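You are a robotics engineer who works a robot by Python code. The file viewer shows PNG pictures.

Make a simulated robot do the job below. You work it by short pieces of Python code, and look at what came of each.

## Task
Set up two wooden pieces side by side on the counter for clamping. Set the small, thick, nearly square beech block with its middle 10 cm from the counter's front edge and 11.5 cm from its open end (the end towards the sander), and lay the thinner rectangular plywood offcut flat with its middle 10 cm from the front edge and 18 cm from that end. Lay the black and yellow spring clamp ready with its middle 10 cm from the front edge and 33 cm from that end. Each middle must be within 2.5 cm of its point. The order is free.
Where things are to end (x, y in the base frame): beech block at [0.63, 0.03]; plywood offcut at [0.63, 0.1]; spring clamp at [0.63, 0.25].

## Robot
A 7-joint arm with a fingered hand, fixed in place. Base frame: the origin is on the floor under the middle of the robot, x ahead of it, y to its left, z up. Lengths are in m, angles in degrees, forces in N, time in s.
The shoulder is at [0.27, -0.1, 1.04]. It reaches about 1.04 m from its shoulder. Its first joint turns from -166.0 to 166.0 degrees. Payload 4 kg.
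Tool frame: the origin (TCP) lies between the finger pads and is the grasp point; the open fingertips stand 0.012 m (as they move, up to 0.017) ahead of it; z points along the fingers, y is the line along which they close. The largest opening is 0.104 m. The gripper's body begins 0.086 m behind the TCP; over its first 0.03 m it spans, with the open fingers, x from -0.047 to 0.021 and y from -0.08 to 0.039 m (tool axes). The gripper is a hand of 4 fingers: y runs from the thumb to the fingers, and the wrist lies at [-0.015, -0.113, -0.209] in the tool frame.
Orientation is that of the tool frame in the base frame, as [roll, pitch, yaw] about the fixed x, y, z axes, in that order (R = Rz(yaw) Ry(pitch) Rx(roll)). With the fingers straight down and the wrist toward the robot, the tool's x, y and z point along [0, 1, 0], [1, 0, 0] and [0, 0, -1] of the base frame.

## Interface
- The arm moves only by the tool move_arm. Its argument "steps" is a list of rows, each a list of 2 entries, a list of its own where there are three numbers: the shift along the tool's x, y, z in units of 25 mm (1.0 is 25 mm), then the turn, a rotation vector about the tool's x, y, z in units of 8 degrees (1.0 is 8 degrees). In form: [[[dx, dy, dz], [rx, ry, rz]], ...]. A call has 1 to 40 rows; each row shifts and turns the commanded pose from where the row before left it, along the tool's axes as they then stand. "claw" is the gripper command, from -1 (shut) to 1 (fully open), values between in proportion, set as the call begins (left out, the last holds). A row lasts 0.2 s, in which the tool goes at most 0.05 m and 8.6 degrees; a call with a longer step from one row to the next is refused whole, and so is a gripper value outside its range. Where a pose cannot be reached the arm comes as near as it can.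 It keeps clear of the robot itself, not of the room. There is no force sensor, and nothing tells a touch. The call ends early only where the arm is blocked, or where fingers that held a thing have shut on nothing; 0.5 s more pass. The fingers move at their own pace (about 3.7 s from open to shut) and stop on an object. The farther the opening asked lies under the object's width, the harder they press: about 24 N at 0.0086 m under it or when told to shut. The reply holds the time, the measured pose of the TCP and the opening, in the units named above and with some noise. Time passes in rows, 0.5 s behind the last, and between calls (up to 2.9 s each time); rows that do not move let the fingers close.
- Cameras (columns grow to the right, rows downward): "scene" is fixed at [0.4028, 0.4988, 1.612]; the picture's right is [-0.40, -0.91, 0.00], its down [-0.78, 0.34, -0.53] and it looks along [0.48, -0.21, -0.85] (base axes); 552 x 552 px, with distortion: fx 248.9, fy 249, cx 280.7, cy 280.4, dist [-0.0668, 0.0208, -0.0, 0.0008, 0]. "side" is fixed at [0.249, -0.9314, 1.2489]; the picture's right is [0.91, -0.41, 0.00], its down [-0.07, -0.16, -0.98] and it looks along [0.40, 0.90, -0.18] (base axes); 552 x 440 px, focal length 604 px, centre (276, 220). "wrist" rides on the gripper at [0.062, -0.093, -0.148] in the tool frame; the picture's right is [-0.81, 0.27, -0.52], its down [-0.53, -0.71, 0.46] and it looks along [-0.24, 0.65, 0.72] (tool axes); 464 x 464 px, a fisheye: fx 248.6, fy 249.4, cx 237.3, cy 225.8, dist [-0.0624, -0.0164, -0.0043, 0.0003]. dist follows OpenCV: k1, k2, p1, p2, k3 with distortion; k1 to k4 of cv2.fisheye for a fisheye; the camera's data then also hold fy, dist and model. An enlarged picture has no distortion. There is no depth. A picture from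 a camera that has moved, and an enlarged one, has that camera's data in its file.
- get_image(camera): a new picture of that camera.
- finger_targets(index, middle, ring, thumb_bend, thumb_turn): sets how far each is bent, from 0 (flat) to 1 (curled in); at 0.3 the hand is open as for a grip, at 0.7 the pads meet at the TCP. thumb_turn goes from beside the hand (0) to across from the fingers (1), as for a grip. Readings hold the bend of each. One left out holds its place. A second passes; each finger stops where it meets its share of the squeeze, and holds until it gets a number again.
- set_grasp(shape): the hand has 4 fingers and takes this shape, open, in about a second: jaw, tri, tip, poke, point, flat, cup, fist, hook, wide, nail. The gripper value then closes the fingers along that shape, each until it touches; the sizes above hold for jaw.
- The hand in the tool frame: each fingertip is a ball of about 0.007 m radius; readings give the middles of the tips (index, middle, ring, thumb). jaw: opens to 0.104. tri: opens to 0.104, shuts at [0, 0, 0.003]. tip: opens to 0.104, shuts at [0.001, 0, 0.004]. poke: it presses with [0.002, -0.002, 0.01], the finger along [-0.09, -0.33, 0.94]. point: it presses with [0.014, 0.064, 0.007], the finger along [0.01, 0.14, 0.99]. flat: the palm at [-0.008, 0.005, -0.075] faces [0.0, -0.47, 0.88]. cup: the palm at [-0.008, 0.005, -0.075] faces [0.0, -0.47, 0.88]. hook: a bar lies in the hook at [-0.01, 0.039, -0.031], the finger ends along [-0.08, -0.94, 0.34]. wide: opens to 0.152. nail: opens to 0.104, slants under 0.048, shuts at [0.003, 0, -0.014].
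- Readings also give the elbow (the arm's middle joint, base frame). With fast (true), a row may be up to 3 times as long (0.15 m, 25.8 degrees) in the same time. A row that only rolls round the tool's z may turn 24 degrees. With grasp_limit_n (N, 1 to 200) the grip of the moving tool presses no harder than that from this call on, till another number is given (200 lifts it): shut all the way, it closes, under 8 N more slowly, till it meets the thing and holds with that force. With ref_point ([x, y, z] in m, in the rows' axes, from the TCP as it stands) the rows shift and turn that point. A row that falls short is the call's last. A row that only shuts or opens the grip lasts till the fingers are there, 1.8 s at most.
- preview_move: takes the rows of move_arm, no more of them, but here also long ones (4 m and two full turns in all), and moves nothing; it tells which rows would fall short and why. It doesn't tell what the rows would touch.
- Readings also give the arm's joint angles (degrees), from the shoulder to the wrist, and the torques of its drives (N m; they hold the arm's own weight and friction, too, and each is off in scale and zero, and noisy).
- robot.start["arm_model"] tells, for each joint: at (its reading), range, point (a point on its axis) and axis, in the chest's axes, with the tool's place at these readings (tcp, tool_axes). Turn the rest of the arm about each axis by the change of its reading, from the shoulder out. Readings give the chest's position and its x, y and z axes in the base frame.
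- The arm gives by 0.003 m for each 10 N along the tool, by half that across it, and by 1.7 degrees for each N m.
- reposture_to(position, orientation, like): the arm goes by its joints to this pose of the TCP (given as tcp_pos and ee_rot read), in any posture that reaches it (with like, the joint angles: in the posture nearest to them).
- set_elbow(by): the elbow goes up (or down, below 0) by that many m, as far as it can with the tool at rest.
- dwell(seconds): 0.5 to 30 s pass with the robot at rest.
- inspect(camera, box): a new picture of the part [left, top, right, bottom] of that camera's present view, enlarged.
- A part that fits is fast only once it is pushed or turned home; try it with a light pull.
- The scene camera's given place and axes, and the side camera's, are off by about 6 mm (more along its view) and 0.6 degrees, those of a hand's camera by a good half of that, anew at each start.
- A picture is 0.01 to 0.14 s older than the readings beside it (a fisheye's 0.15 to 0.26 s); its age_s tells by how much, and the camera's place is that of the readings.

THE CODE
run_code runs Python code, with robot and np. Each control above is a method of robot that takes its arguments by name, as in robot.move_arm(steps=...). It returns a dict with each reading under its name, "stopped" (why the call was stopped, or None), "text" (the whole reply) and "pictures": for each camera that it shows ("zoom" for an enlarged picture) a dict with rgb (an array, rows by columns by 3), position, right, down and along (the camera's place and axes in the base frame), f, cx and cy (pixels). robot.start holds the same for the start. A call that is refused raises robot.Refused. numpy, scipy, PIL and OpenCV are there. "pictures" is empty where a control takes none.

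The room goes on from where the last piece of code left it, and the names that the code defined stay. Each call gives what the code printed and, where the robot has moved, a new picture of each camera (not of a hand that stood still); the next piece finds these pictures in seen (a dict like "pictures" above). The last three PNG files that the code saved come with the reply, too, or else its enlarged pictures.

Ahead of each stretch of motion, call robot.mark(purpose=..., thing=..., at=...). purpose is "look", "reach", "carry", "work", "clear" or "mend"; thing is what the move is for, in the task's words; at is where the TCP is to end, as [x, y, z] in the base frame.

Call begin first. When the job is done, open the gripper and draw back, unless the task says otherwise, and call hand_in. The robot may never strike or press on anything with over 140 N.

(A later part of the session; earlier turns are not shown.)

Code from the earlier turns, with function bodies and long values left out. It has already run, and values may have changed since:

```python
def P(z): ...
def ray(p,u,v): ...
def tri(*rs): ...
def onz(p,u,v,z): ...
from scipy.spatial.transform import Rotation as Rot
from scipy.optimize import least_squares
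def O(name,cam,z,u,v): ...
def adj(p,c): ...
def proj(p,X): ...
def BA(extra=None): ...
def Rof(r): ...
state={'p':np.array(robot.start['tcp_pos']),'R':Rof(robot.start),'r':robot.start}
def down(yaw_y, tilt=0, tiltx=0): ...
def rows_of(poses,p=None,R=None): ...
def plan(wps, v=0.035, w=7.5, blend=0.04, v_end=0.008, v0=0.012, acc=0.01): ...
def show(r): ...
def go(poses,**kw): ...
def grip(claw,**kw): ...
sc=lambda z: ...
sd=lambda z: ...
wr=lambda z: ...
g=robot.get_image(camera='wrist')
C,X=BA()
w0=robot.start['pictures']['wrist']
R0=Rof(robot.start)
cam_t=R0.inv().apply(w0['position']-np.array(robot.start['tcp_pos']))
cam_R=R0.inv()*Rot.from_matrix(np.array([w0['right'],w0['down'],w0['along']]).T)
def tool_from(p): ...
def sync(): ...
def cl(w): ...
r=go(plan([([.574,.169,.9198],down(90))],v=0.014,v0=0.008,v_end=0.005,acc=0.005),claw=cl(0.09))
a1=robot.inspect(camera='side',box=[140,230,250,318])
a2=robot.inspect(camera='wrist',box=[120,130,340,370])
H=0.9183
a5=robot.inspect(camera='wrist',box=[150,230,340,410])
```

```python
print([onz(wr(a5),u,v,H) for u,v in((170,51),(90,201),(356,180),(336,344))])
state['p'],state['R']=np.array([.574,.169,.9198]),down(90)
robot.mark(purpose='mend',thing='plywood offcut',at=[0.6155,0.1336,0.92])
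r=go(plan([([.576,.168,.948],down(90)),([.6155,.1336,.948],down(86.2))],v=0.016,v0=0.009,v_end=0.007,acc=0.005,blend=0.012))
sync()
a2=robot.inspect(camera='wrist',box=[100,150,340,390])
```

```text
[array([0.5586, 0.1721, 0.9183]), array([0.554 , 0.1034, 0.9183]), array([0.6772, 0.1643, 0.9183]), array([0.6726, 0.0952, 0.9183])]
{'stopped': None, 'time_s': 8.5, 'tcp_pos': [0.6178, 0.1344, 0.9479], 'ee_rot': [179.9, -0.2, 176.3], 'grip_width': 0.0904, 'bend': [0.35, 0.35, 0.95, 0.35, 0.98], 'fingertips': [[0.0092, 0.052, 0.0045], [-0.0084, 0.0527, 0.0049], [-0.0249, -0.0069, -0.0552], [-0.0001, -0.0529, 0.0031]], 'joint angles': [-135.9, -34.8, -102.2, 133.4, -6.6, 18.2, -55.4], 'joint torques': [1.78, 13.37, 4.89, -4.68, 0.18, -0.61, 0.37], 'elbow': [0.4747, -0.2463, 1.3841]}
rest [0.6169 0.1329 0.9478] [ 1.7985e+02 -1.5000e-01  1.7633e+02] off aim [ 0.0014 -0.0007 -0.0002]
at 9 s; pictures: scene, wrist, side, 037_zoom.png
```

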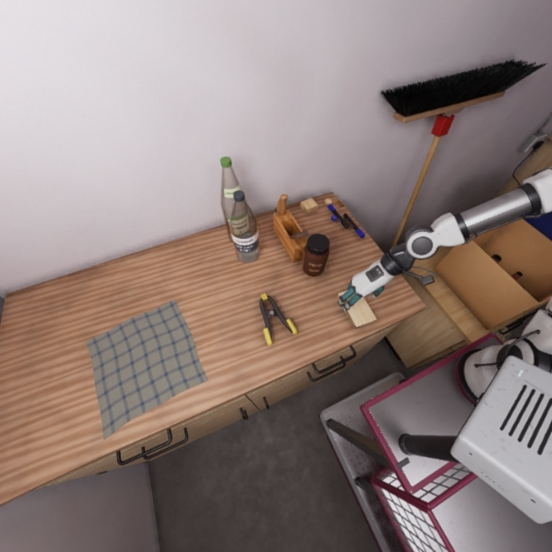

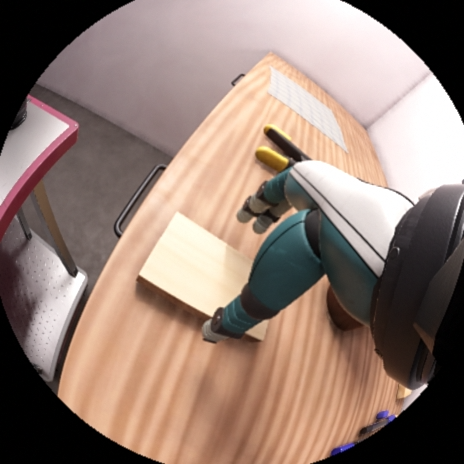

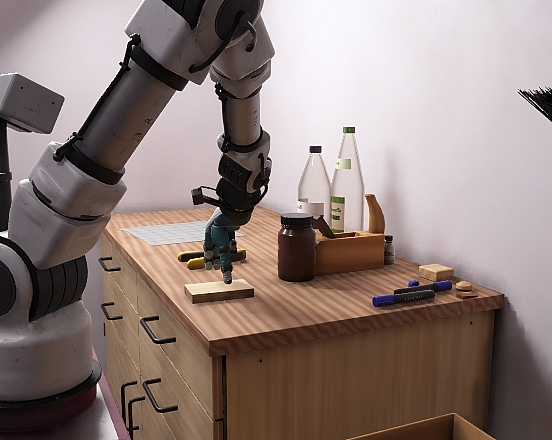

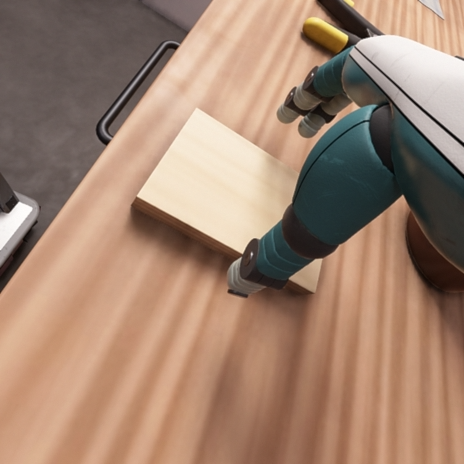

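```python
cs=[onz(wr(a2),u,v,H) for u,v in((197,108),(136,197),(315,292))];print(cs)
c=(cs[0]+cs[2])/2;print(c)
assert np.linalg.norm(c[:2]-[.6155,.1336])<0.004
robot.mark(purpose='reach',thing='plywood offcut',at=[0.6155,0.1336,0.9165])
r=go(plan([([.6155,.1336,.9165],down(86.2))],v=0.012,v0=0.008,v_end=0.005,acc=0.004))
if not r['stopped'] and r['tcp_pos'][2]<0.9195:
    r=grip(-1,grasp_limit_n=14)
a1=robot.inspect(camera='side',box=[165,230,275,318])
```

```text
[array([0.5609, 0.1724, 0.9183]), array([0.5549, 0.1024, 0.9183]), array([0.6747, 0.0943, 0.9183])]
[0.6178  0.13335 0.9183 ]
{'stopped': None, 'time_s': 9.6, 'tcp_pos': [0.6161, 0.1345, 0.9174], 'ee_rot': [179.9, -0.1, 176.5], 'grip_width': 0.0904, 'bend': [0.35, 0.35, 0.95, 0.35, 0.98], 'fingertips': [[0.0092, 0.052, 0.0045], [-0.0084, 0.0527, 0.0049], [-0.0249, -0.0069, -0.0552], [-0.0001, -0.0529, 0.0031]], 'joint angles': [-140.5, -36.8, -108.0, 135.0, -8.9, 13.6, -55.5], 'joint torques': [1.92, 14.53, 5.25, -4.08, 0.08, -0.59, 0.31], 'elbow': [0.4992, -0.2366, 1.3721]}
{'stopped': None, 'time_s': 11.5, 'tcp_pos': [0.6161, 0.1347, 0.9178], 'ee_rot': [179.9, 0.0, 176.5], 'grip_width': 0.0662, 'bend': [0.46, 0.46, 0.99, 0.44, 0.99], 'fingertips': [[0.0088, 0.0377, 0.0034], [-0.0095, 0.0387, 0.0041], [-0.0256, -0.0071, -0.0609], [-0.0003, -0.0418, 0.0028]], 'joint angles': [-140.4, -36.7, -107.9, 135.0, -8.8, 13.6, -55.5], 'joint torques': [1.84, 13.93, 4.9, -4.37, 0.02, -0.47, 0.28], 'elbow': [0.4974, -0.2361, 1.37]}
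at 12 s; pictures: scene, wrist, side, 041_zoom.png
```

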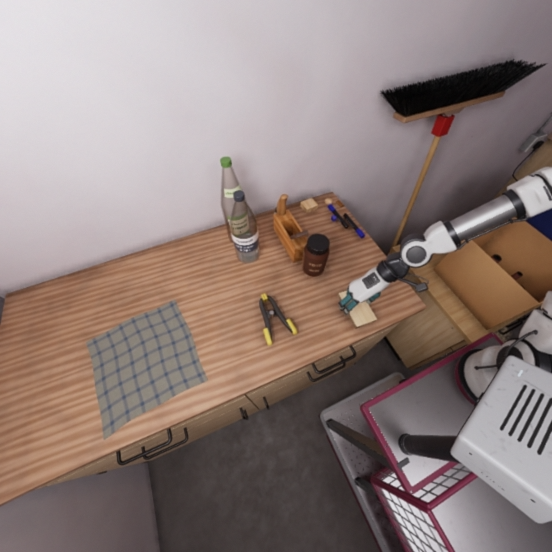

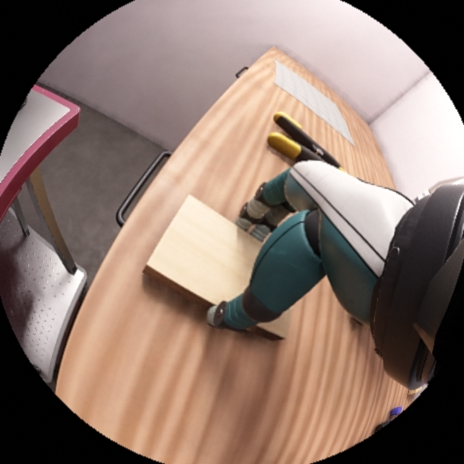

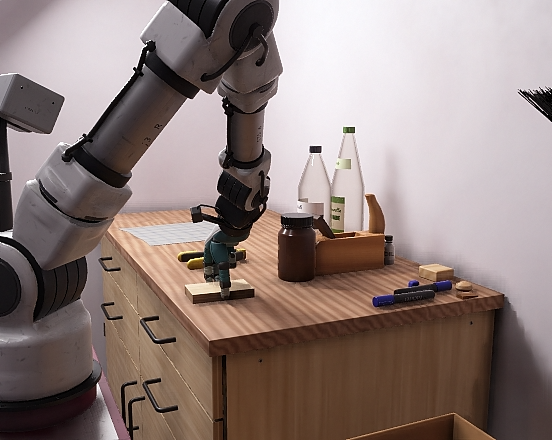

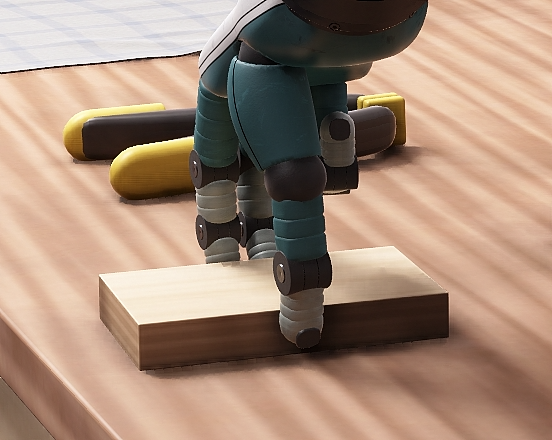

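```python
robot.mark(purpose='carry',thing='plywood offcut',at=[0.6265,0.102,0.9165])
r=go(plan([([.6165,.131,.932],down(86.5)),([.626,.103,.932],down(90)),([.6265,.102,.9165],down(90))],v=0.011,v0=0.006,v_end=0.004,acc=0.003,blend=0.008))
a1=robot.inspect(camera='side',box=[165,230,275,318])
a2=robot.inspect(camera='wrist',box=[100,150,340,390])
```

```text
{'stopped': None, 'time_s': 13.5, 'tcp_pos': [0.6291, 0.1014, 0.9168], 'ee_rot': [179.9, 0.0, -179.7], 'grip_width': 0.0648, 'bend': [0.46, 0.46, 1.0, 0.45, 0.99], 'fingertips': [[0.0088, 0.0377, 0.0034], [-0.0095, 0.0387, 0.0041], [-0.0253, -0.0053, -0.0658], [-0.0003, -0.0418, 0.0028]], 'joint angles': [-135.0, -39.7, -106.7, 133.3, -9.0, 19.6, -63.2], 'joint torques': [1.64, 15.61, 4.76, -3.93, 0.03, -0.46, 0.32], 'elbow': [0.4953, -0.2709, 1.3561]}
at 14 s; pictures: scene, wrist, side, 044_zoom.png, 045_zoom.png
```

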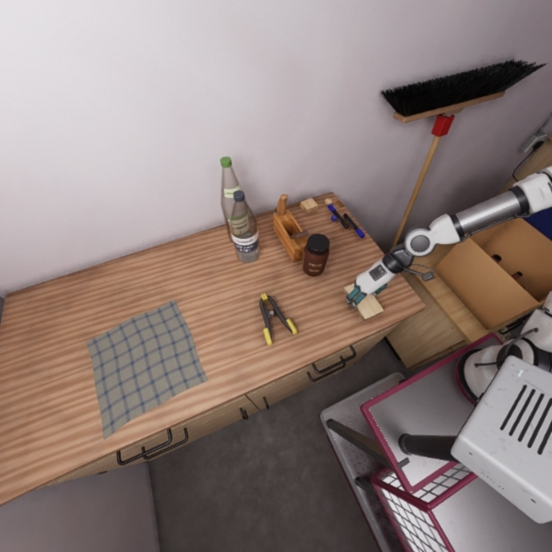

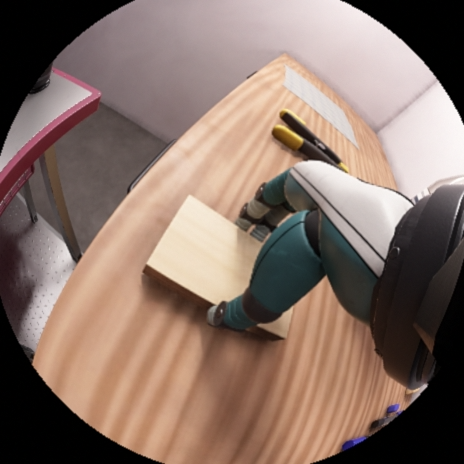

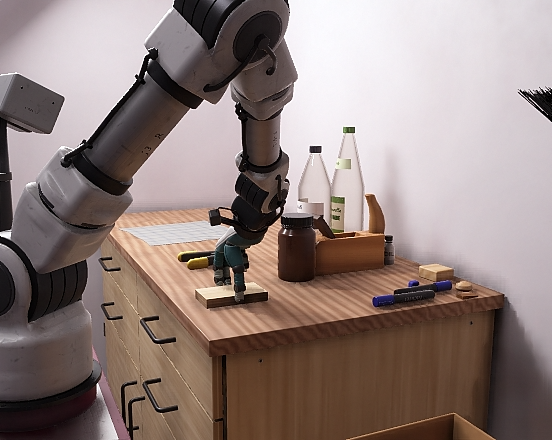

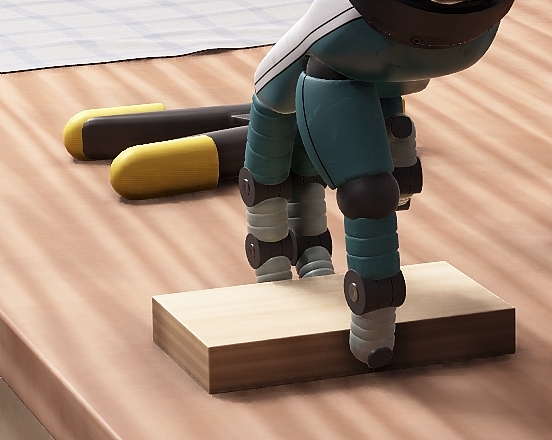

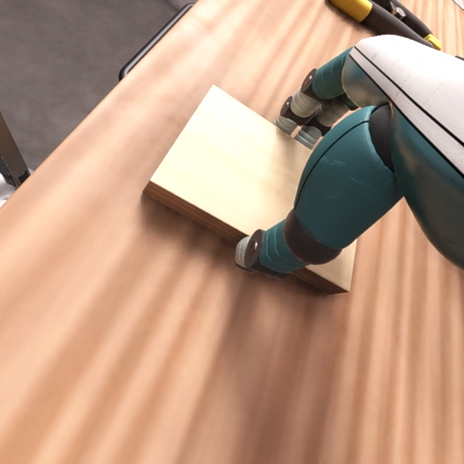

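```python
cs=[tri(ray(wr(a2),*a),ray(sd(a1),*b))[0] for a,b in(((214,84),(153,296)),((150,180),(209,347)),((349,291),(515,307)))];print(cs,(cs[0]+cs[2])/2)
import cv2
from PIL import Image
def ortho(p,z,x0,x1,y0,y1,name,s=3000,marks=()):
    xs=np.arange(x1,x0,-1/s);ys=np.arange(y1,y0,-1/s)
    XX,YY=np.meshgrid(xs,ys,indexing='ij');D=np.dstack([XX,YY,np.full_like(XX,z)])-p['position']
    zz=D@p['along'];u=p['cx']+p['f']*(D@p['right'])/zz;v=p['cy']+p['f']*(D@p['down'])/zz
    im=cv2.remap(np.ascontiguousarray(p['rgb']),u.astype('f4'),v.astype('f4'),cv2.INTER_LINEAR)
    for x in np.arange(np.ceil(x0*50)/50,x1,.02):
        k=int((x1-x)*s);cv2.line(im,(0,k),(im.shape[1],k),(0,120,255),1);cv2.putText(im,'%.2f'%x,(0,k-2),0,.4,(0,0,160))
    for y in np.arange(np.ceil(y0*50)/50,y1,.02):
        k=int((y1-y)*s);cv2.line(im,(k,0),(k,im.shape[0]),(0,120,255),1);cv2.putText(im,'%.2f'%y,(k+1,12),0,.4,(0,0,160))
    for m in marks: cv2.circle(im,(int((y1-m[1])*s),int((x1-m[0])*s)),4,(255,0,0),-1)
    Image.fromarray(im).save(name)
a3=robot.inspect(camera='scene',box=[245,285,310,350])
ortho(sc(a3),0.913,.59,.79,.30,.47,'clamp_top.png')
```

```text
[array([0.5697, 0.1355, 0.9179]), array([0.5691, 0.0653, 0.9183]), array([0.6876, 0.0641, 0.9193])] [0.62865 0.0998  0.9186 ]
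at 14 s; pictures: clamp_top.png
```

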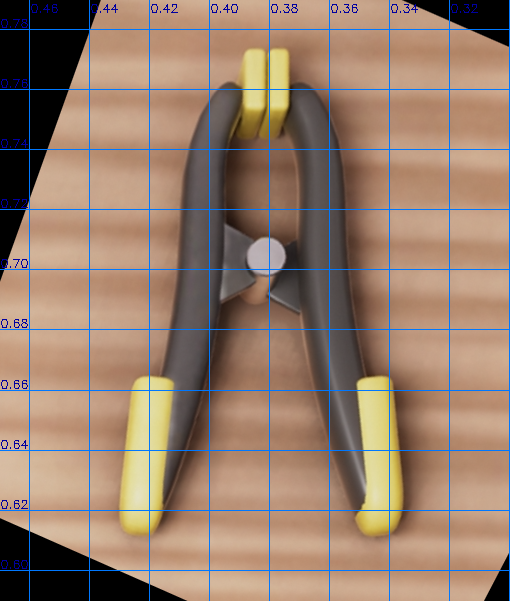

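```python
sync()
robot.mark(purpose='clear',thing='plywood offcut',at=[0.628,0.101,0.9165])
r=grip(cl(0.086))
robot.mark(purpose='reach',thing='spring clamp',at=[0.692,0.383,0.9155])
p=state['p']
r=go(plan([([p[0],p[1]+.002,.962],down(90)),([.66,.24,.985],down(90)),([.690,.375,.975],down(90)),([.692,.383,.95],down(90))],v=0.035,v0=0.01,v_end=0.01,acc=0.007,blend=0.02))
sync()
a3=robot.inspect(camera='wrist',box=[130,150,340,360])
a1=robot.inspect(camera='side',box=[165,215,285,311])
```

```text
rest [0.6289 0.1014 0.9159] [ 1.7997e+02 -1.5000e-01 -1.7969e+02] off aim [ 0.0024 -0.0006 -0.0006]
{'stopped': None, 'time_s': 14.8, 'tcp_pos': [0.629, 0.1013, 0.9163], 'ee_rot': [-180.0, 0.0, -179.8], 'grip_width': 0.0866, 'bend': [0.37, 0.37, 0.95, 0.37, 0.98], 'fingertips': [[0.0098, 0.0502, 0.0041], [-0.0091, 0.0493, 0.0041], [-0.0247, -0.0071, -0.0565], [-0.0002, -0.0511, 0.0033]], 'joint angles': [-135.1, -39.6, -106.8, 133.3, -8.9, 19.5, -63.2], 'joint torques': [1.68, 15.17, 5.6, -4.2, 0.17, -0.43, 0.31], 'elbow': [0.4962, -0.2723, 1.3573]}
{'stopped': None, 'time_s': 17.4, 'tcp_pos': [0.6788, 0.318, 0.98], 'ee_rot': [-179.7, 0.2, 179.7], 'grip_width': 0.0866, 'bend': [0.37, 0.37, 0.95, 0.36, 0.98], 'fingertips': [[0.0098, 0.0502, 0.0041], [-0.0091, 0.0493, 0.0041], [-0.0247, -0.0071, -0.0565], [-0.0002, -0.0511, 0.0033]], 'joint angles': [-163.8, -61.9, -92.3, 107.1, -62.5, 43.3, -2.3], 'joint torques': [2.01, 22.0, 8.85, -4.07, 0.25, -0.97, 0.17], 'elbow': [0.6421, -0.1684, 1.2381]}
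rest [0.6782 0.3174 0.9788] [-1.7992e+02  1.1000e-01  1.7961e+02] off aim [-0.0138 -0.0656  0.0288]
at 17 s; pictures: scene, wrist, side, 052_zoom.png, 053_zoom.png
```

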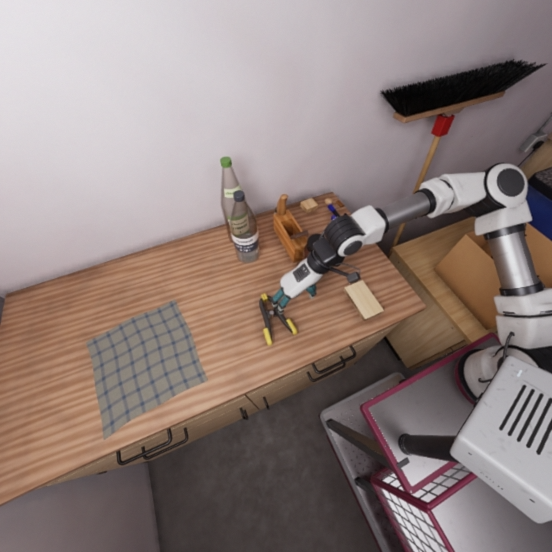

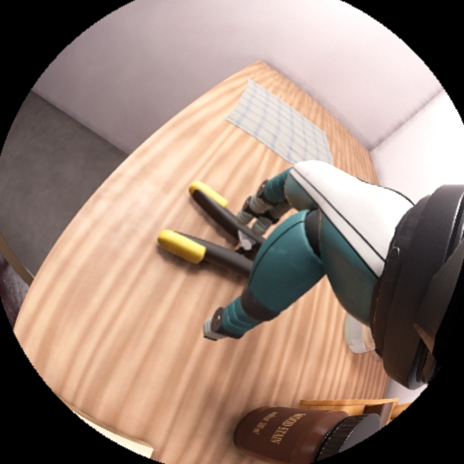

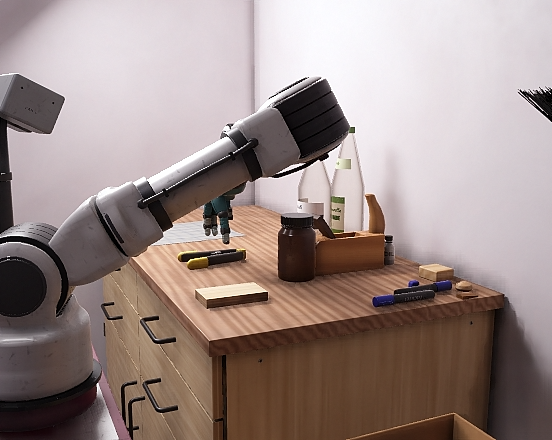

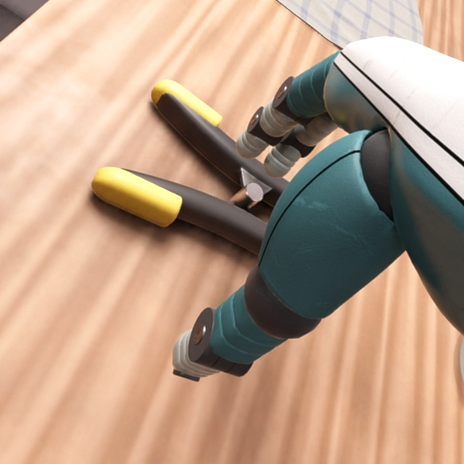

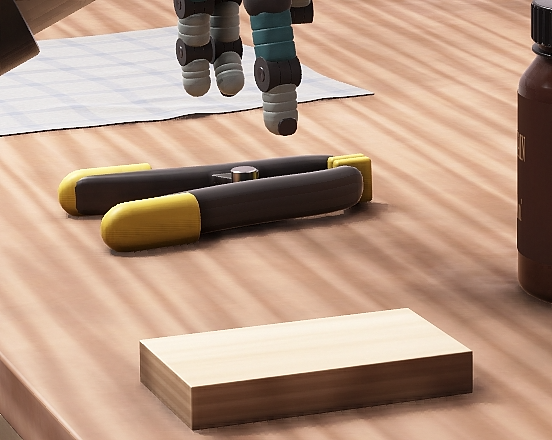

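```python
print(r['text'])
M=robot.start['arm_model']
def fk(q,allp=False):
    T=np.eye(4);pts=[]
    for i in range(7):
        a=np.array(M['axis'][i]);a=a/np.linalg.norm(a);p=np.array(M['point'][i])
        pts.append((T@np.r_[p,1])[:3])
        R=Rot.from_rotvec(a*np.radians(q[i]-M['at'][i])).as_matrix()
        G=np.eye(4);G[:3,:3]=R;G[:3,3]=p-R@p;T=T@G
    ch=np.array([.271,0,1.039])
    t=(T@np.r_[M['tcp'],1])[:3]+ch;R=Rot.from_matrix(T[:3,:3]@np.array(M['tool_axes']).T)
    return (t,R,np.array(pts)+ch) if allp else (t,R)
print(fk(r['joint angles'],True)[0],fk(r['joint angles'],True)[2].round(3))
lo,hi=np.array(M['range']).T
def ik(p,R,q0,q1=None):
    def f(q):
        t,S=fk(q);return np.r_[(t-p)*1000,np.degrees((S*R.inv()).as_rotvec())*3,(q-q0)*.002,0 if q1 is None else (q[0]-q1)*.5]
    s=least_squares(f,np.clip(q0,lo+.01,hi-.01),bounds=(lo,hi));return s.x,np.abs(s.fun[:6]).max()
q=np.array(r['joint angles'])
for nm,R in (('d90',down(90)),('tx-10',down(90,0,-10)),('tx+10',down(90,0,10)),('ty+10',down(90,10)),('yaw100',down(100))):
  for q1 in(-163,-155,-145,-135):
    s,e=ik(np.array([.692,.383,.9155]),R,q,q1);print(nm,s.round(0),round(e,1),fk(s,True)[2][3].round(3))
poses=plan([([.690,.375,.975],down(90)),([.692,.383,.9155],down(90))],v=0.02)
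print(robot.preview_move(steps=rows_of(poses))['text'])
```

```text
time_s: 17.4
tcp_pos: [0.6788, 0.318, 0.98]
ee_rot: [-179.7, 0.2, 179.7]
grip_width: 0.0866
shape: tri
bend: [0.37, 0.37, 0.95, 0.36, 0.98]
fingertips: [[0.0098, 0.0502, 0.0041], [-0.0091, 0.0493, 0.0041], [-0.0247, -0.0071, -0.0565], [-0.0002, -0.0511, 0.0033]]
joint angles: [-163.8, -61.9, -92.3, 107.1, -62.5, 43.3, -2.3]
joint torques: [2.01, 22.0, 8.85, -4.07, 0.25, -0.97, 0.17]
elbow: [0.6421, -0.1684, 1.2381]
out of reach, approached as far as the arm can: row 10 (row 10: joint 1 at its end (1 is at the shoulder); short by 0.008 m and 0.0 degrees)
joints allow a turn about the tool's z of: [20.0, 0.0]
chest position: [0.2714, 0.0004, 1.0381]
chest axes: [[1.0, 0.0001, -0.0019], [-0.0001, 1.0, 0.0004], [0.0019, -0.0004, 1.0]]
[0.67686719 0.31849606 0.98191307] [[ 0.27  -0.1    0.896]
 [ 0.27  -0.1    1.04 ]
 [ 0.377 -0.131  1.1  ]
 [ 0.64  -0.166  1.239]
 [ 0.68  -0.046  1.236]
 [ 0.689  0.206  1.192]
 [ 0.69   0.248  1.136]]
d90 [-164.  -80.  -90.  109.  -86.   39.    7.] 32.4 [ 0.681 -0.177  1.117]
d90 [-164.  -80.  -90.  109.  -86.   39.    7.] 32.4 [ 0.681 -0.177  1.117]
d90 [-164.  -80.  -90.  109.  -86.   39.    7.] 32.4 [ 0.681 -0.177  1.117]
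d90 [-164.  -80.  -90.  109.  -86.   39.    7.] 32.4 [ 0.681 -0.177  1.117]
tx-10 [-164.  -82.  -90.  109.  -88.   35.    7.] 17.3 [ 0.684 -0.177  1.099]
tx-10 [-164.  -82.  -90.  109.  -88.   35.    7.] 17.3 [ 0.684 -0.177  1.099]
tx-10 [-164.  -82.  -90.  109.  -88.   35.    7.] 17.3 [ 0.684 -0.177  1.099]
tx-10 [-164.  -82.  -90.  109.  -88.   35.    7.] 17.3 [ 0.684 -0.177  1.099]
tx+10 [-164.  -78.  -90.  109.  -83.   43.    7.] 49.4 [ 0.679 -0.176  1.132]
tx+10 [-164.  -78.  -90.  109.  -83.   43.    7.] 49.4 [ 0.679 -0.176  1.132]
tx+10 [-164.  -78.  -90.  109.  -83.   43.    7.] 49.4 [ 0.679 -0.176  1.132]
tx+10 [-164.  -78.  -90.  109.  -83.   43.    7.] 49.4 [ 0.679 -0.176  1.132]
ty+10 [-164.  -81.  -90.  106.  -74.   40.    1.] 32.6 [ 0.683 -0.177  1.105]
ty+10 [-164.  -81.  -90.  106.  -74.   40.    1.] 32.6 [ 0.683 -0.177  1.105]
ty+10 [-164.  -81.  -90.  106.  -74.   40.    1.] 32.6 [ 0.683 -0.177  1.105]
ty+10 [-164.  -81.  -90.  106.  -74.   40.    1.] 32.6 [ 0.683 -0.177  1.105]
yaw100 [-164.  -80.  -90.  107.  -76.   39.  -10.] 34.5 [ 0.682 -0.177  1.113]
yaw100 [-164.  -80.  -90.  107.  -76.   39.  -10.] 34.5 [ 0.682 -0.177  1.113]
yaw100 [-164.  -80.  -90.  107.  -76.   39.  -10.] 34.5 [ 0.682 -0.177  1.113]
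yaw100 [-164.  -80.  -90.  107.  -76.   39.  -10.] 34.5 [ 0.682 -0.177  1.113]
would fall short: row 1, 2, 3, 4, 5, 6, 7 (row 1: joint 1 at its end (1 is at the shoulder); short by 0.01 m and 0.0 degrees; another posture of the arm reaches the last pose)
fingertips at the last pose, as now bent (base frame): [[0.682, 0.435, 0.912], [0.7, 0.435, 0.912], [0.716, 0.378, 0.972], [0.691, 0.334, 0.913]]
at 17 s; pictures: scene, wrist, side
```

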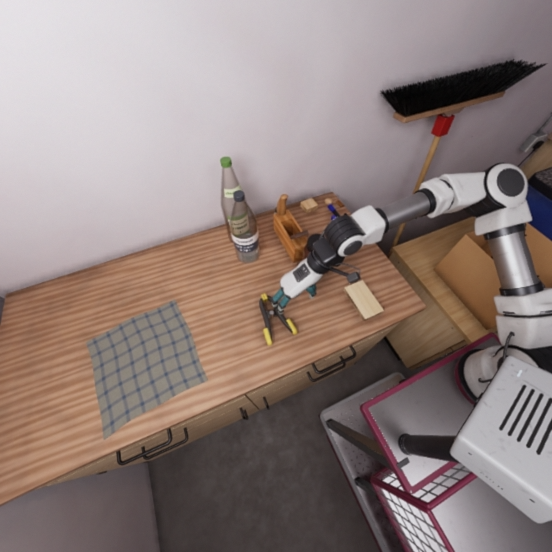

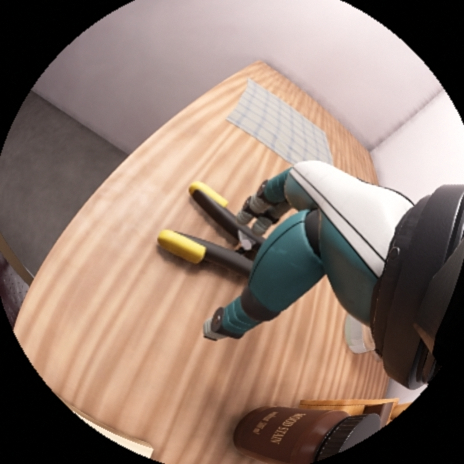

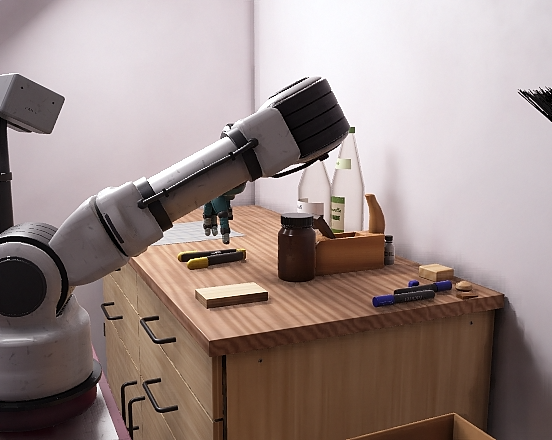

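```python
qn=np.array(r['joint angles'])
def segd(P_,a,b):
    d=b-a;t=np.clip((P_-a)@d/(d@d),0,1);return np.linalg.norm(P_-a-np.outer(t,d),axis=1)
def jl(qa,qb,n=21):
    F=[fk(qa+(qb-qa)*t,True) for t in np.linspace(0,1,n)]
    T=np.array([f[0] for f in F]);return T,F
starts={'now':qn}
for nm,p in(('A',[.62,.32,1.07]),('B',[.58,.32,1.12])):
    s,e=ik(np.array(p),down(90),qn);starts[nm]=s;print(nm,s.round(0),round(e,2))
for tz in (1.0,1.05):
  tgt=np.array([.685,.383,tz])
  for q1 in(-70,-55,-40,-25,-10,5):
    best=None
    for q0 in([q1,35,(q1+35)*1.2,105,0,20,-50],[q1,35,(q1+35)*1.2,105,60,30,-100],[q1,35,(q1+35)*1.2,105,-60,30,0],[q1,35,(q1+35)*1.2,105,-60,-30,0]):
        s,e=ik(tgt,down(90),np.array(q0,float),q1)
        if e<1 and (best is None or np.abs(s-qn).sum()<np.abs(best-qn).sum()): best=s
    if best is None: continue
    out=[]
    for nm,qa in starts.items():
        T,F=jl(qa,best);out.append((nm,segd(T,T[0],T[-1]).max().round(3),T[:,2].min().round(3),T[:,0].max().round(3),T[10].round(2).tolist()))
    print(tz,best.round(0),fk(best,True)[2][3].round(2));print('    ',out)
```

```text
A [-162.  -55.  -83.  109.  -56.   48.    2.] 0.0
B [-161.  -51.  -76.  109.  -52.   52.    5.] 0.0
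1.0 [ -70.   34.  -42.   97. -109.  -54.   84.] [0.38 0.14 1.37]
     [('now', np.float64(0.401), np.float64(0.982), np.float64(0.774), [0.71, 0.32, 1.4]), ('A', np.float64(0.321), np.float64(1.0), np.float64(0.706), [0.67, 0.36, 1.38]), ('B', np.float64(0.274), np.float64(1.0), np.float64(0.685), [0.65, 0.39, 1.38])]
1.0 [-55.  30. -20.  97.  59.  45. -90.] [0.42 0.09 1.39]
     [('now', np.float64(0.313), np.float64(0.982), np.float64(0.701), [0.61, 0.25, 1.28]), ('A', np.float64(0.212), np.float64(1.0), np.float64(0.685), [0.56, 0.28, 1.26]), ('B', np.float64(0.159), np.float64(1.0), np.float64(0.685), [0.53, 0.3, 1.26])]
1.0 [-40.  29.   1.  97.  47.  38. -83.] [0.45 0.05 1.39]
     [('now', np.float64(0.346), np.float64(0.982), np.float64(0.706), [0.61, 0.25, 1.31]), ('A', np.float64(0.24), np.float64(1.0), np.float64(0.685), [0.56, 0.29, 1.29]), ('B', np.float64(0.182), np.float64(1.0), np.float64(0.685), [0.53, 0.3, 1.28])]
1.0 [-25.  30.  21.  97.  31.  33. -71.] [0.48 0.02 1.39]
     [('now', np.float64(0.373), np.float64(0.982), np.float64(0.711), [0.6, 0.27, 1.33]), ('A', np.float64(0.264), np.float64(1.0), np.float64(0.685), [0.55, 0.3, 1.31]), ('B', np.float64(0.204), np.float64(1.0), np.float64(0.685), [0.52, 0.32, 1.29])]
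1.0 [-10.  35.  44.  97.   6.  30. -52.] [ 0.53 -0.03  1.37]
     [('now', np.float64(0.4), np.float64(0.982), np.float64(0.716), [0.59, 0.29, 1.35]), ('A', np.float64(0.285), np.float64(1.0), np.float64(0.685), [0.55, 0.32, 1.31]), ('B', np.float64(0.223), np.float64(1.0), np.float64(0.685), [0.52, 0.34, 1.29])]
1.0 [  5.  53.  76.  97. -46.  38. -12.] [ 0.62 -0.09  1.29]
     [('now', np.float64(0.419), np.float64(0.976), np.float64(0.721), [0.57, 0.35, 1.32]), ('A', np.float64(0.3), np.float64(0.974), np.float64(0.685), [0.54, 0.37, 1.27]), ('B', np.float64(0.237), np.float64(0.973), np.float64(0.685), [0.52, 0.39, 1.25])]
1.05 [-70.  31. -42.  93.  64.  56. -89.] [0.38 0.12 1.39]
     [('now', np.float64(0.265), np.float64(0.982), np.float64(0.701), [0.63, 0.23, 1.26]), ('A', np.float64(0.197), np.float64(1.05), np.float64(0.685), [0.58, 0.26, 1.25]), ('B', np.float64(0.144), np.float64(1.05), np.float64(0.685), [0.54, 0.28, 1.25])]
1.05 [-55.  27. -20.  93.  53.  48. -83.] [0.41 0.08 1.4 ]
     [('now', np.float64(0.294), np.float64(0.982), np.float64(0.707), [0.62, 0.23, 1.3]), ('A', np.float64(0.226), np.float64(1.05), np.float64(0.685), [0.57, 0.27, 1.28]), ('B', np.float64(0.17), np.float64(1.05), np.float64(0.685), [0.54, 0.28, 1.27])]
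1.05 [-40.  26.   1.  93.  41.  43. -76.] [0.44 0.04 1.41]
     [('now', np.float64(0.324), np.float64(0.982), np.float64(0.711), [0.62, 0.24, 1.33]), ('A', np.float64(0.253), np.float64(1.05), np.float64(0.685), [0.57, 0.27, 1.31]), ('B', np.float64(0.195), np.float64(1.05), np.float64(0.685), [0.54, 0.29, 1.3])]
1.05 [-25.  27.  21.  93.  28.  39. -66.] [0.47 0.01 1.4 ]
     [('now', np.float64(0.349), np.float64(0.982), np.float64(0.715), [0.6, 0.25, 1.35]), ('A', np.float64(0.278), np.float64(1.05), np.float64(0.685), [0.56, 0.28, 1.32]), ('B', np.float64(0.216), np.float64(1.05), np.float64(0.685), [0.53, 0.3, 1.31])]
1.05 [-10.  32.  44.  93.   8.  36. -51.] [ 0.51 -0.03  1.39]
     [('now', np.float64(0.373), np.float64(0.982), np.float64(0.718), [0.59, 0.27, 1.37]), ('A', np.float64(0.298), np.float64(1.05), np.float64(0.685), [0.55, 0.31, 1.33]), ('B', np.float64(0.235), np.float64(1.05), np.float64(0.685), [0.52, 0.32, 1.31])]
1.05 [  5.  48.  76.  93. -38.  42. -17.] [ 0.6  -0.09  1.31]
     [('now', np.float64(0.387), np.float64(0.982), np.float64(0.722), [0.57, 0.34, 1.34]), ('A', np.float64(0.312), np.float64(1.025), np.float64(0.685), [0.53, 0.36, 1.3]), ('B', np.float64(0.248), np.float64(1.024), np.float64(0.685), [0.51, 0.38, 1.27])]
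at 17 s; pictures: none, as the robot has not moved
```

```python
def go(poses,**kw):
    r=robot.move_arm(steps=rows_of(poses),**kw)
    state['r']=r
    r['bad']=bool(r['stopped']) or 'out of reach' in r['text']
    if r['bad']: state['p'],state['R']=np.array(r['tcp_pos']),Rof(r);print(r['text'])
    else: state['p'],state['R']=np.array(poses[-1][0]),poses[-1][1];show(r)
    return r
def ok(poses):
    t=robot.preview_move(steps=rows_of(poses))['text'];print(len(poses),t.split('\n')[0]);return t.startswith('every row')
poses=plan([([.58,.315,1.12],down(90))],v=0.035,v0=0.012,v_end=0.015)
assert ok(poses)
robot.mark(purpose='mend',thing='spring clamp',at=[0.68,0.383,1.01])
r=go(poses)
like,e=ik(np.array([.68,.383,1.01]),down(90),np.array([-45,29,-6,97,50,40,-85.]),-45);print(like.round(1),e)
T,F=jl(np.array(r['joint angles']),like);print(segd(T,T[0],T[-1]).max(),T[::4].round(2))
try:
    r=robot.reposture_to(position=[.68,.383,1.01],orientation=[180,0,180],like=like.round(1).tolist());print(r['text'])
except robot.Refused as ex: print('refused',ex)
sync()
```

```text
7 every row is in reach
{'stopped': None, 'time_s': 19.3, 'tcp_pos': [0.5778, 0.3181, 1.121], 'ee_rot': [180.0, 0.5, -179.9], 'grip_width': 0.0866, 'bend': [0.37, 0.37, 0.95, 0.36, 0.98], 'fingertips': [[0.0098, 0.0502, 0.0041], [-0.0091, 0.0493, 0.0041], [-0.0247, -0.0071, -0.0565], [-0.0002, -0.0511, 0.0033]], 'joint angles': [-159.9, -49.9, -76.2, 109.3, -51.1, 50.8, 4.3], 'joint torques': [1.44, 16.23, 7.46, -5.9, -0.05, -0.8, 0.29], 'elbow': [0.5821, -0.1706, 1.3227]}
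[-45.   27.5  -5.4  97.   49.5  40.6 -83.7] 5.268740621225162e-06
0.1669577386373231 [[0.58 0.32 1.12]
 [0.57 0.27 1.24]
 [0.54 0.28 1.28]
 [0.54 0.33 1.24]
 [0.59 0.38 1.13]
 [0.68 0.38 1.01]]
time_s: 24.6
tcp_pos: [0.6802, 0.3836, 1.0109]
ee_rot: [179.9, 0.1, -180.0]
grip_width: 0.0866
shape: tri
bend: [0.37, 0.37, 0.95, 0.36, 0.98]
fingertips: [[0.0098, 0.0502, 0.0041], [-0.0091, 0.0493, 0.0041], [-0.0247, -0.0071, -0.0565], [-0.0002, -0.0511, 0.0033]]
joint angles: [-44.6, 27.1, -4.6, 97.2, 48.8, 40.2, -83.2]
joint torques: [1.75, -22.05, -0.44, -7.32, 0.35, -0.12, 0.36]
elbow: [0.4353, 0.0551, 1.4001]
chest position: [0.2713, 0.0002, 1.0387]
chest axes: [[1.0, 0.0, -0.0017], [0.0, 1.0, -0.0002], [0.0017, 0.0002, 1.0]]
rest [0.6795 0.3839 1.0094] [ 1.7987e+02 -9.0000e-02 -1.7991e+02] off aim [ 0.0995  0.0689 -0.1106]
at 25 s; pictures: scene, wrist, side
```

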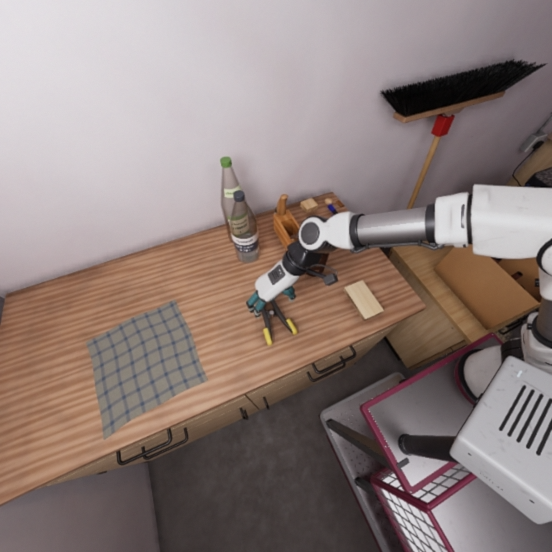

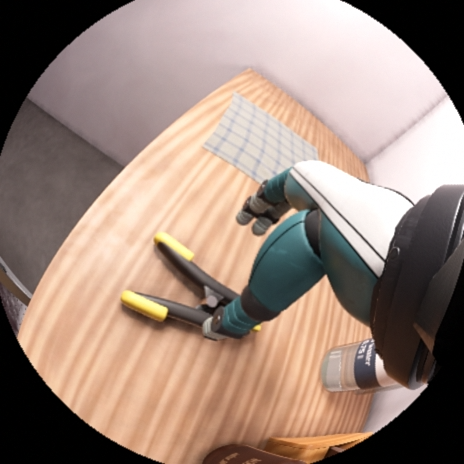

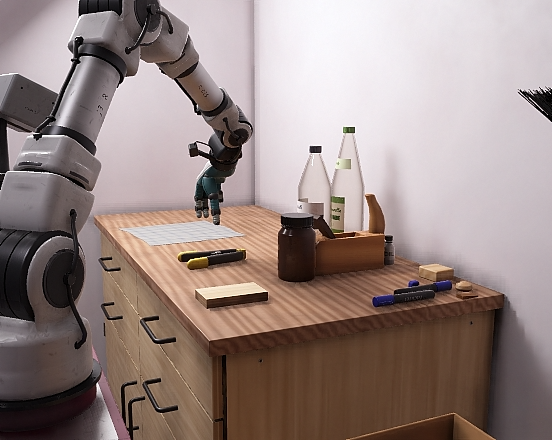

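```python
print('pin',onz(adj(seen['wrist'],C['wrist']),212,301,.9255),onz(wr(a3),255,191,.9255))
poses=plan([([.692,.383,.955],down(90)),([.692,.383,.9145],down(90))],v=0.02,v0=0.01,v_end=0.005,acc=0.005,blend=0.02)
assert ok(poses)
robot.mark(purpose='reach',thing='spring clamp',at=[0.692,0.383,0.9145])
r=go(poses)
a2=robot.inspect(camera='wrist',box=[120,150,340,370])
a1=robot.inspect(camera='side',box=[170,215,260,287])
```

```text
pin [0.7005 0.3847 0.9255] [0.7037 0.3845 0.9255]
8 every row is in reach
{'stopped': None, 'time_s': 26.6, 'tcp_pos': [0.6927, 0.3811, 0.9148], 'ee_rot': [180.0, 0.0, -180.0], 'grip_width': 0.0866, 'bend': [0.37, 0.37, 0.95, 0.36, 0.98], 'fingertips': [[0.0098, 0.0502, 0.0041], [-0.0091, 0.0493, 0.0041], [-0.0247, -0.0071, -0.0565], [-0.0002, -0.0511, 0.0033]], 'joint angles': [-38.7, 34.9, 2.1, 100.3, 56.6, 31.9, -96.0], 'joint torques': [1.95, -23.97, 0.53, -6.78, 0.38, -0.07, 0.31], 'elbow': [0.4855, 0.0702, 1.3637]}
at 27 s; pictures: scene, wrist, side, 064_zoom.png, 065_zoom.png
```

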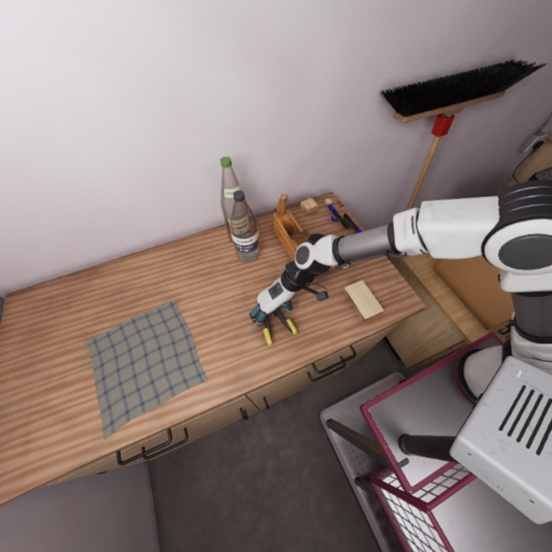

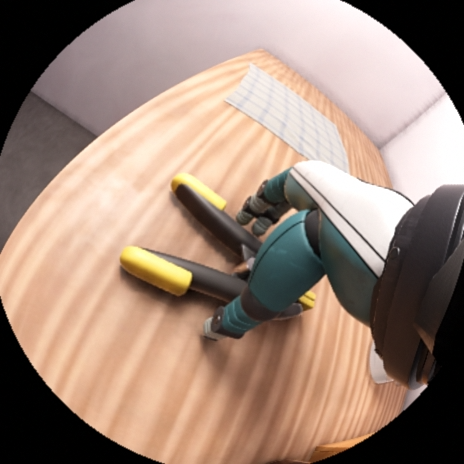

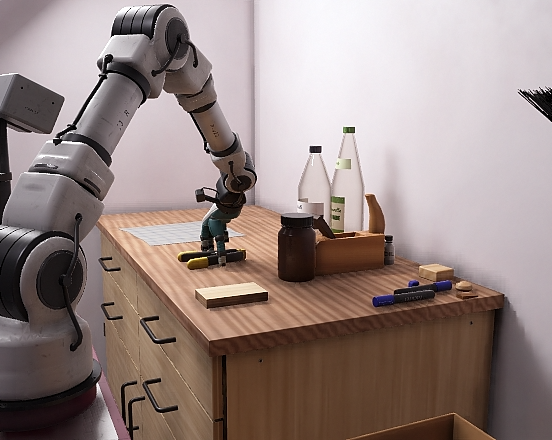

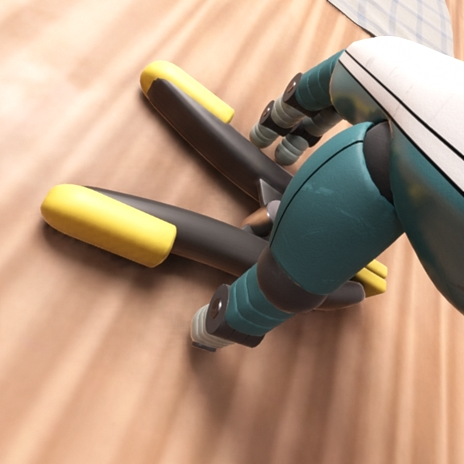

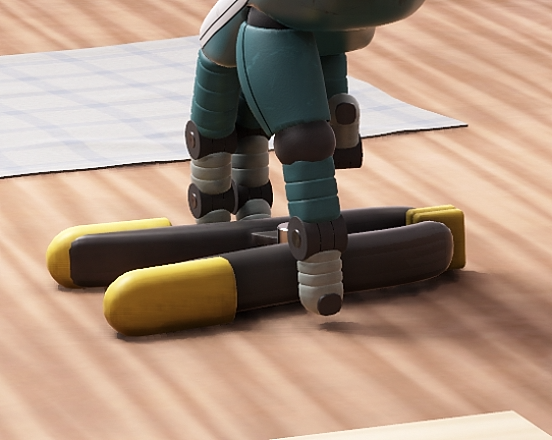

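```python
r=grip(-1,grasp_limit_n=14)
a2=robot.inspect(camera='wrist',box=[120,150,340,370])
a1=robot.inspect(camera='side',box=[170,215,260,287])
```

```text
{'stopped': None, 'time_s': 28.7, 'tcp_pos': [0.6928, 0.3813, 0.9148], 'ee_rot': [180.0, 0.0, -180.0], 'grip_width': 0.0533, 'bend': [0.51, 0.52, 0.99, 0.48, 1.0], 'fingertips': [[0.0076, 0.0318, 0.0047], [-0.0086, 0.0311, 0.0029], [-0.0249, -0.0071, -0.0607], [-0.0005, -0.038, 0.0028]], 'joint angles': [-38.7, 35.0, 2.1, 100.2, 56.6, 31.9, -96.0], 'joint torques': [2.0, -24.0, 0.65, -6.86, 0.47, -0.03, 0.3], 'elbow': [0.4823, 0.0775, 1.3625]}
at 29 s; pictures: scene, wrist, side, 068_zoom.png, 069_zoom.png
```

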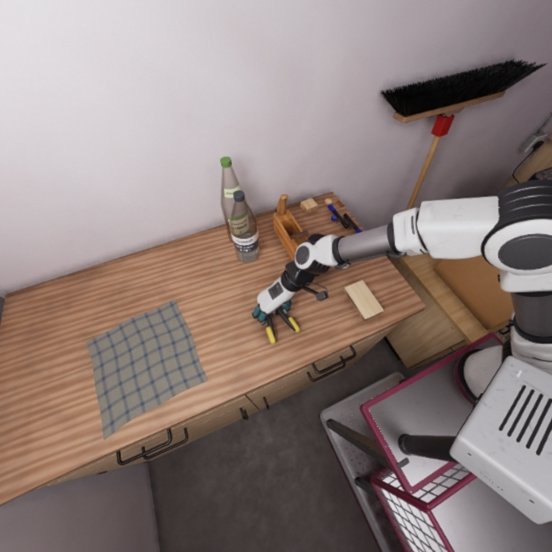

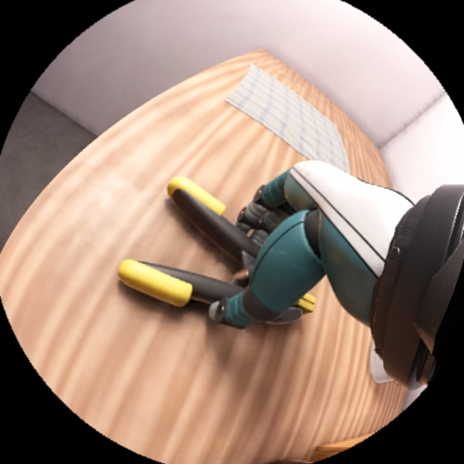

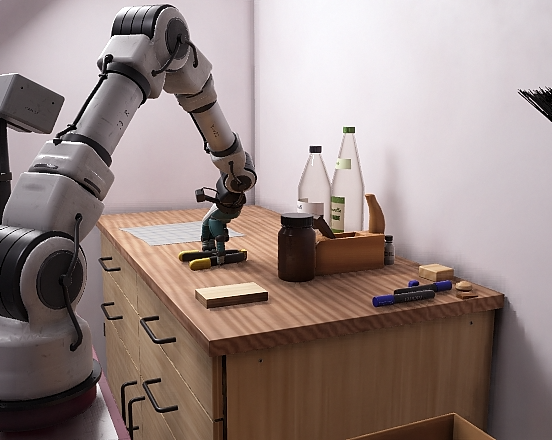

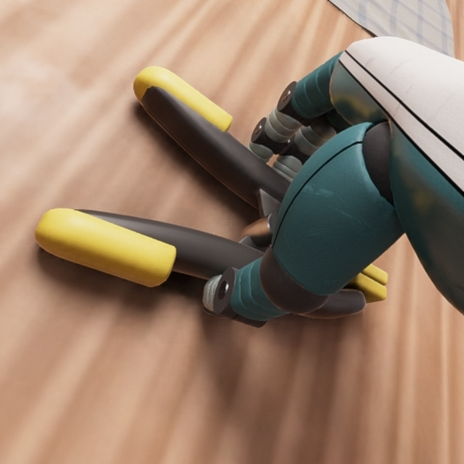

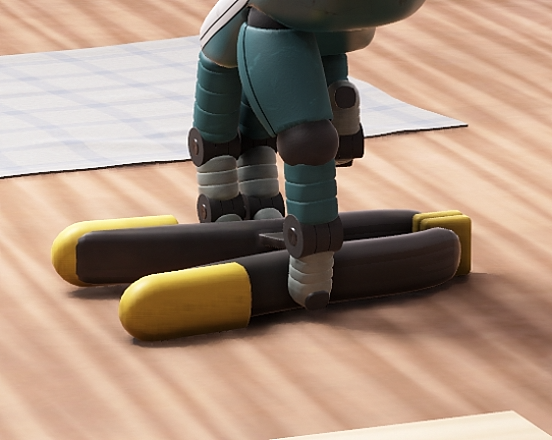

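```python
sync()
p=state['p']
poses=plan([([p[0]-.002,p[1]-.004,.942],down(90)),([.634,.256,.942],down(87)),([.632,.252,.9142],down(87))],v=0.024,v0=0.007,v_end=0.004,acc=0.004,blend=0.015)
assert ok(poses)
robot.mark(purpose='carry',thing='spring clamp',at=[0.632,0.252,0.9142])
r=go(poses)
a2=robot.inspect(camera='wrist',box=[110,150,340,370])
a1=robot.inspect(camera='side',box=[165,225,265,305])
```

```text
rest [0.6911 0.3811 0.9147] [ 1.7988e+02 -1.6000e-01 -1.7984e+02] off aim [-0.0009 -0.0019  0.0002]
13 every row is in reach
{'stopped': None, 'time_s': 31.8, 'tcp_pos': [0.6326, 0.2517, 0.9144], 'ee_rot': [-179.8, 0.1, 176.9], 'grip_width': 0.0528, 'bend': [0.51, 0.52, 1.0, 0.49, 1.0], 'fingertips': [[0.009, 0.032, 0.0034], [-0.0091, 0.0305, 0.0037], [-0.0253, -0.0038, -0.0661], [-0.0005, -0.038, 0.0028]], 'joint angles': [-27.9, 22.2, 5.9, 124.1, 70.5, 28.2, -116.4], 'joint torques': [1.31, -17.86, 0.56, -5.92, 0.18, 0.25, 0.37], 'elbow': [0.4422, -0.0024, 1.4165]}
at 32 s; pictures: scene, wrist, side, 074_zoom.png, 075_zoom.png
```

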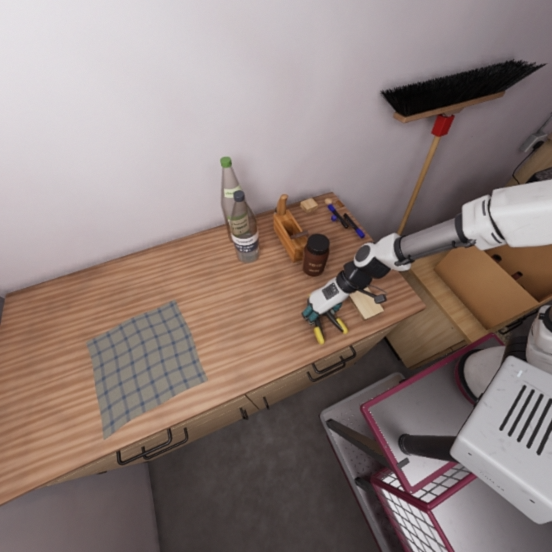

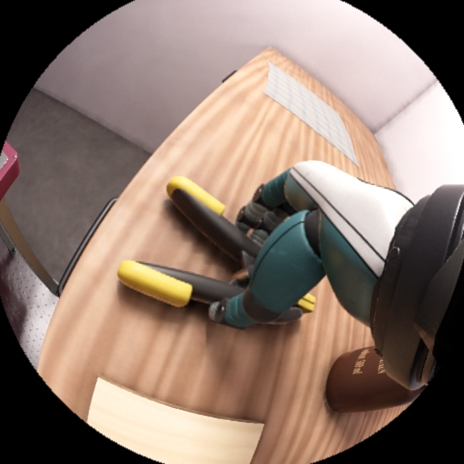

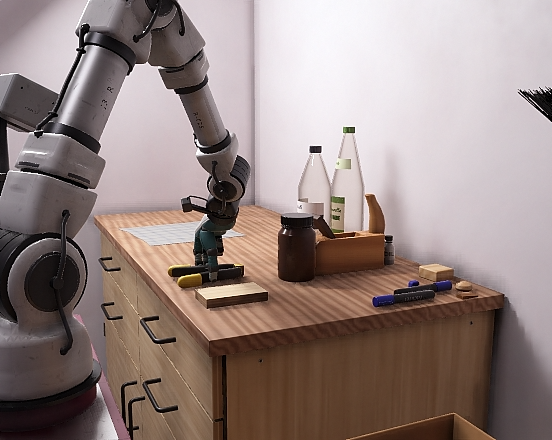

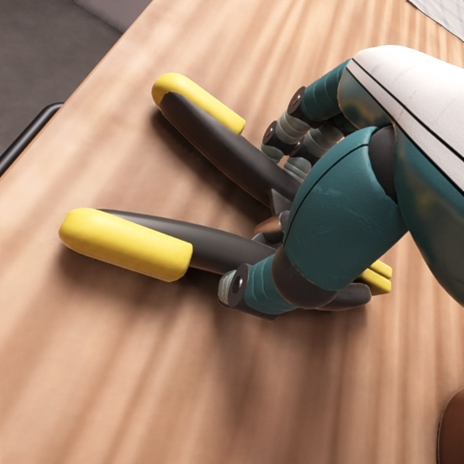

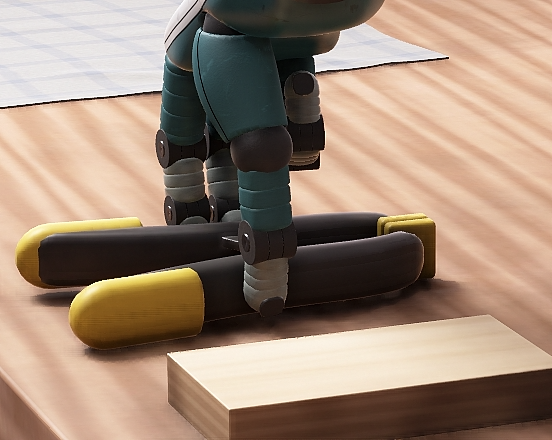

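```python
sync()
p=state['p'].copy();RB=down(95,-18);bc=np.array([1.0762,.0604,.915]);zB=RB.apply([0,0,1])
to_block=plan([([p[0],p[1]-.003,.985],down(87)),([.69,.15,1.09],down(89,-3)),([.87,.06,1.095],down(93,-14)),(bc-.11*zB,RB),(bc-.055*zB,RB)],v=0.04,v0=0.01,v_end=0.01,acc=0.007,blend=0.04)
ok(to_block)
def clear(poses):
    box=np.array([[x,y,z] for x in np.linspace(-.047,.024,4) for y in np.linspace(-.068,.074,8) for z in(-.129,-.06,.017)])
    out={}
    for n,(x,y,rad,top) in dict(jar=(.806,.183,.046,1.038),horn=(1.0,.208,.03,1.07),blade=(.867,.2,.03,1.035),plane=(.94,.2,.04,.98),bottle=(.947,.368,.04,1.17)).items():
        m=9
        for q,R in poses:
            W=q+R.apply(box);d=np.hypot(np.maximum(np.hypot(W[:,0]-x,W[:,1]-y)-rad,0),np.maximum(W[:,2]-top,0));m=min(m,d.min())
        out[n]=round(float(m),3)
    out['maxx']=round(float(max((q+R.apply(box))[:,0].max() for q,R in poses)),3)
    return out
print(clear(to_block),clear([(bc,RB)]))
back=[(bc,RB),(bc-.08*zB,RB),([.9,.03,1.03],down(65,-18)),([.75,.02,1.02],down(25,-18)),([.63,.03,.97],down(0,-18)),([.627,.031,.915],down(0,-18))]
ok(to_block+back)
```

```text
rest [0.6318 0.2514 0.9161] [-1.7975e+02  9.0000e-02  1.7674e+02] off aim [-0.0002 -0.0006  0.0019]
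21 every row is in reach
{'jar': 0.034, 'horn': 0.042, 'blade': 0.046, 'plane': 0.053, 'bottle': 0.182, 'maxx': 1.115} {'jar': 0.163, 'horn': 0.05, 'blade': 0.127, 'plane': 0.073, 'bottle': 0.207, 'maxx': 1.132}
27 every row is in reach
at 32 s; pictures: scene, wrist, side
```

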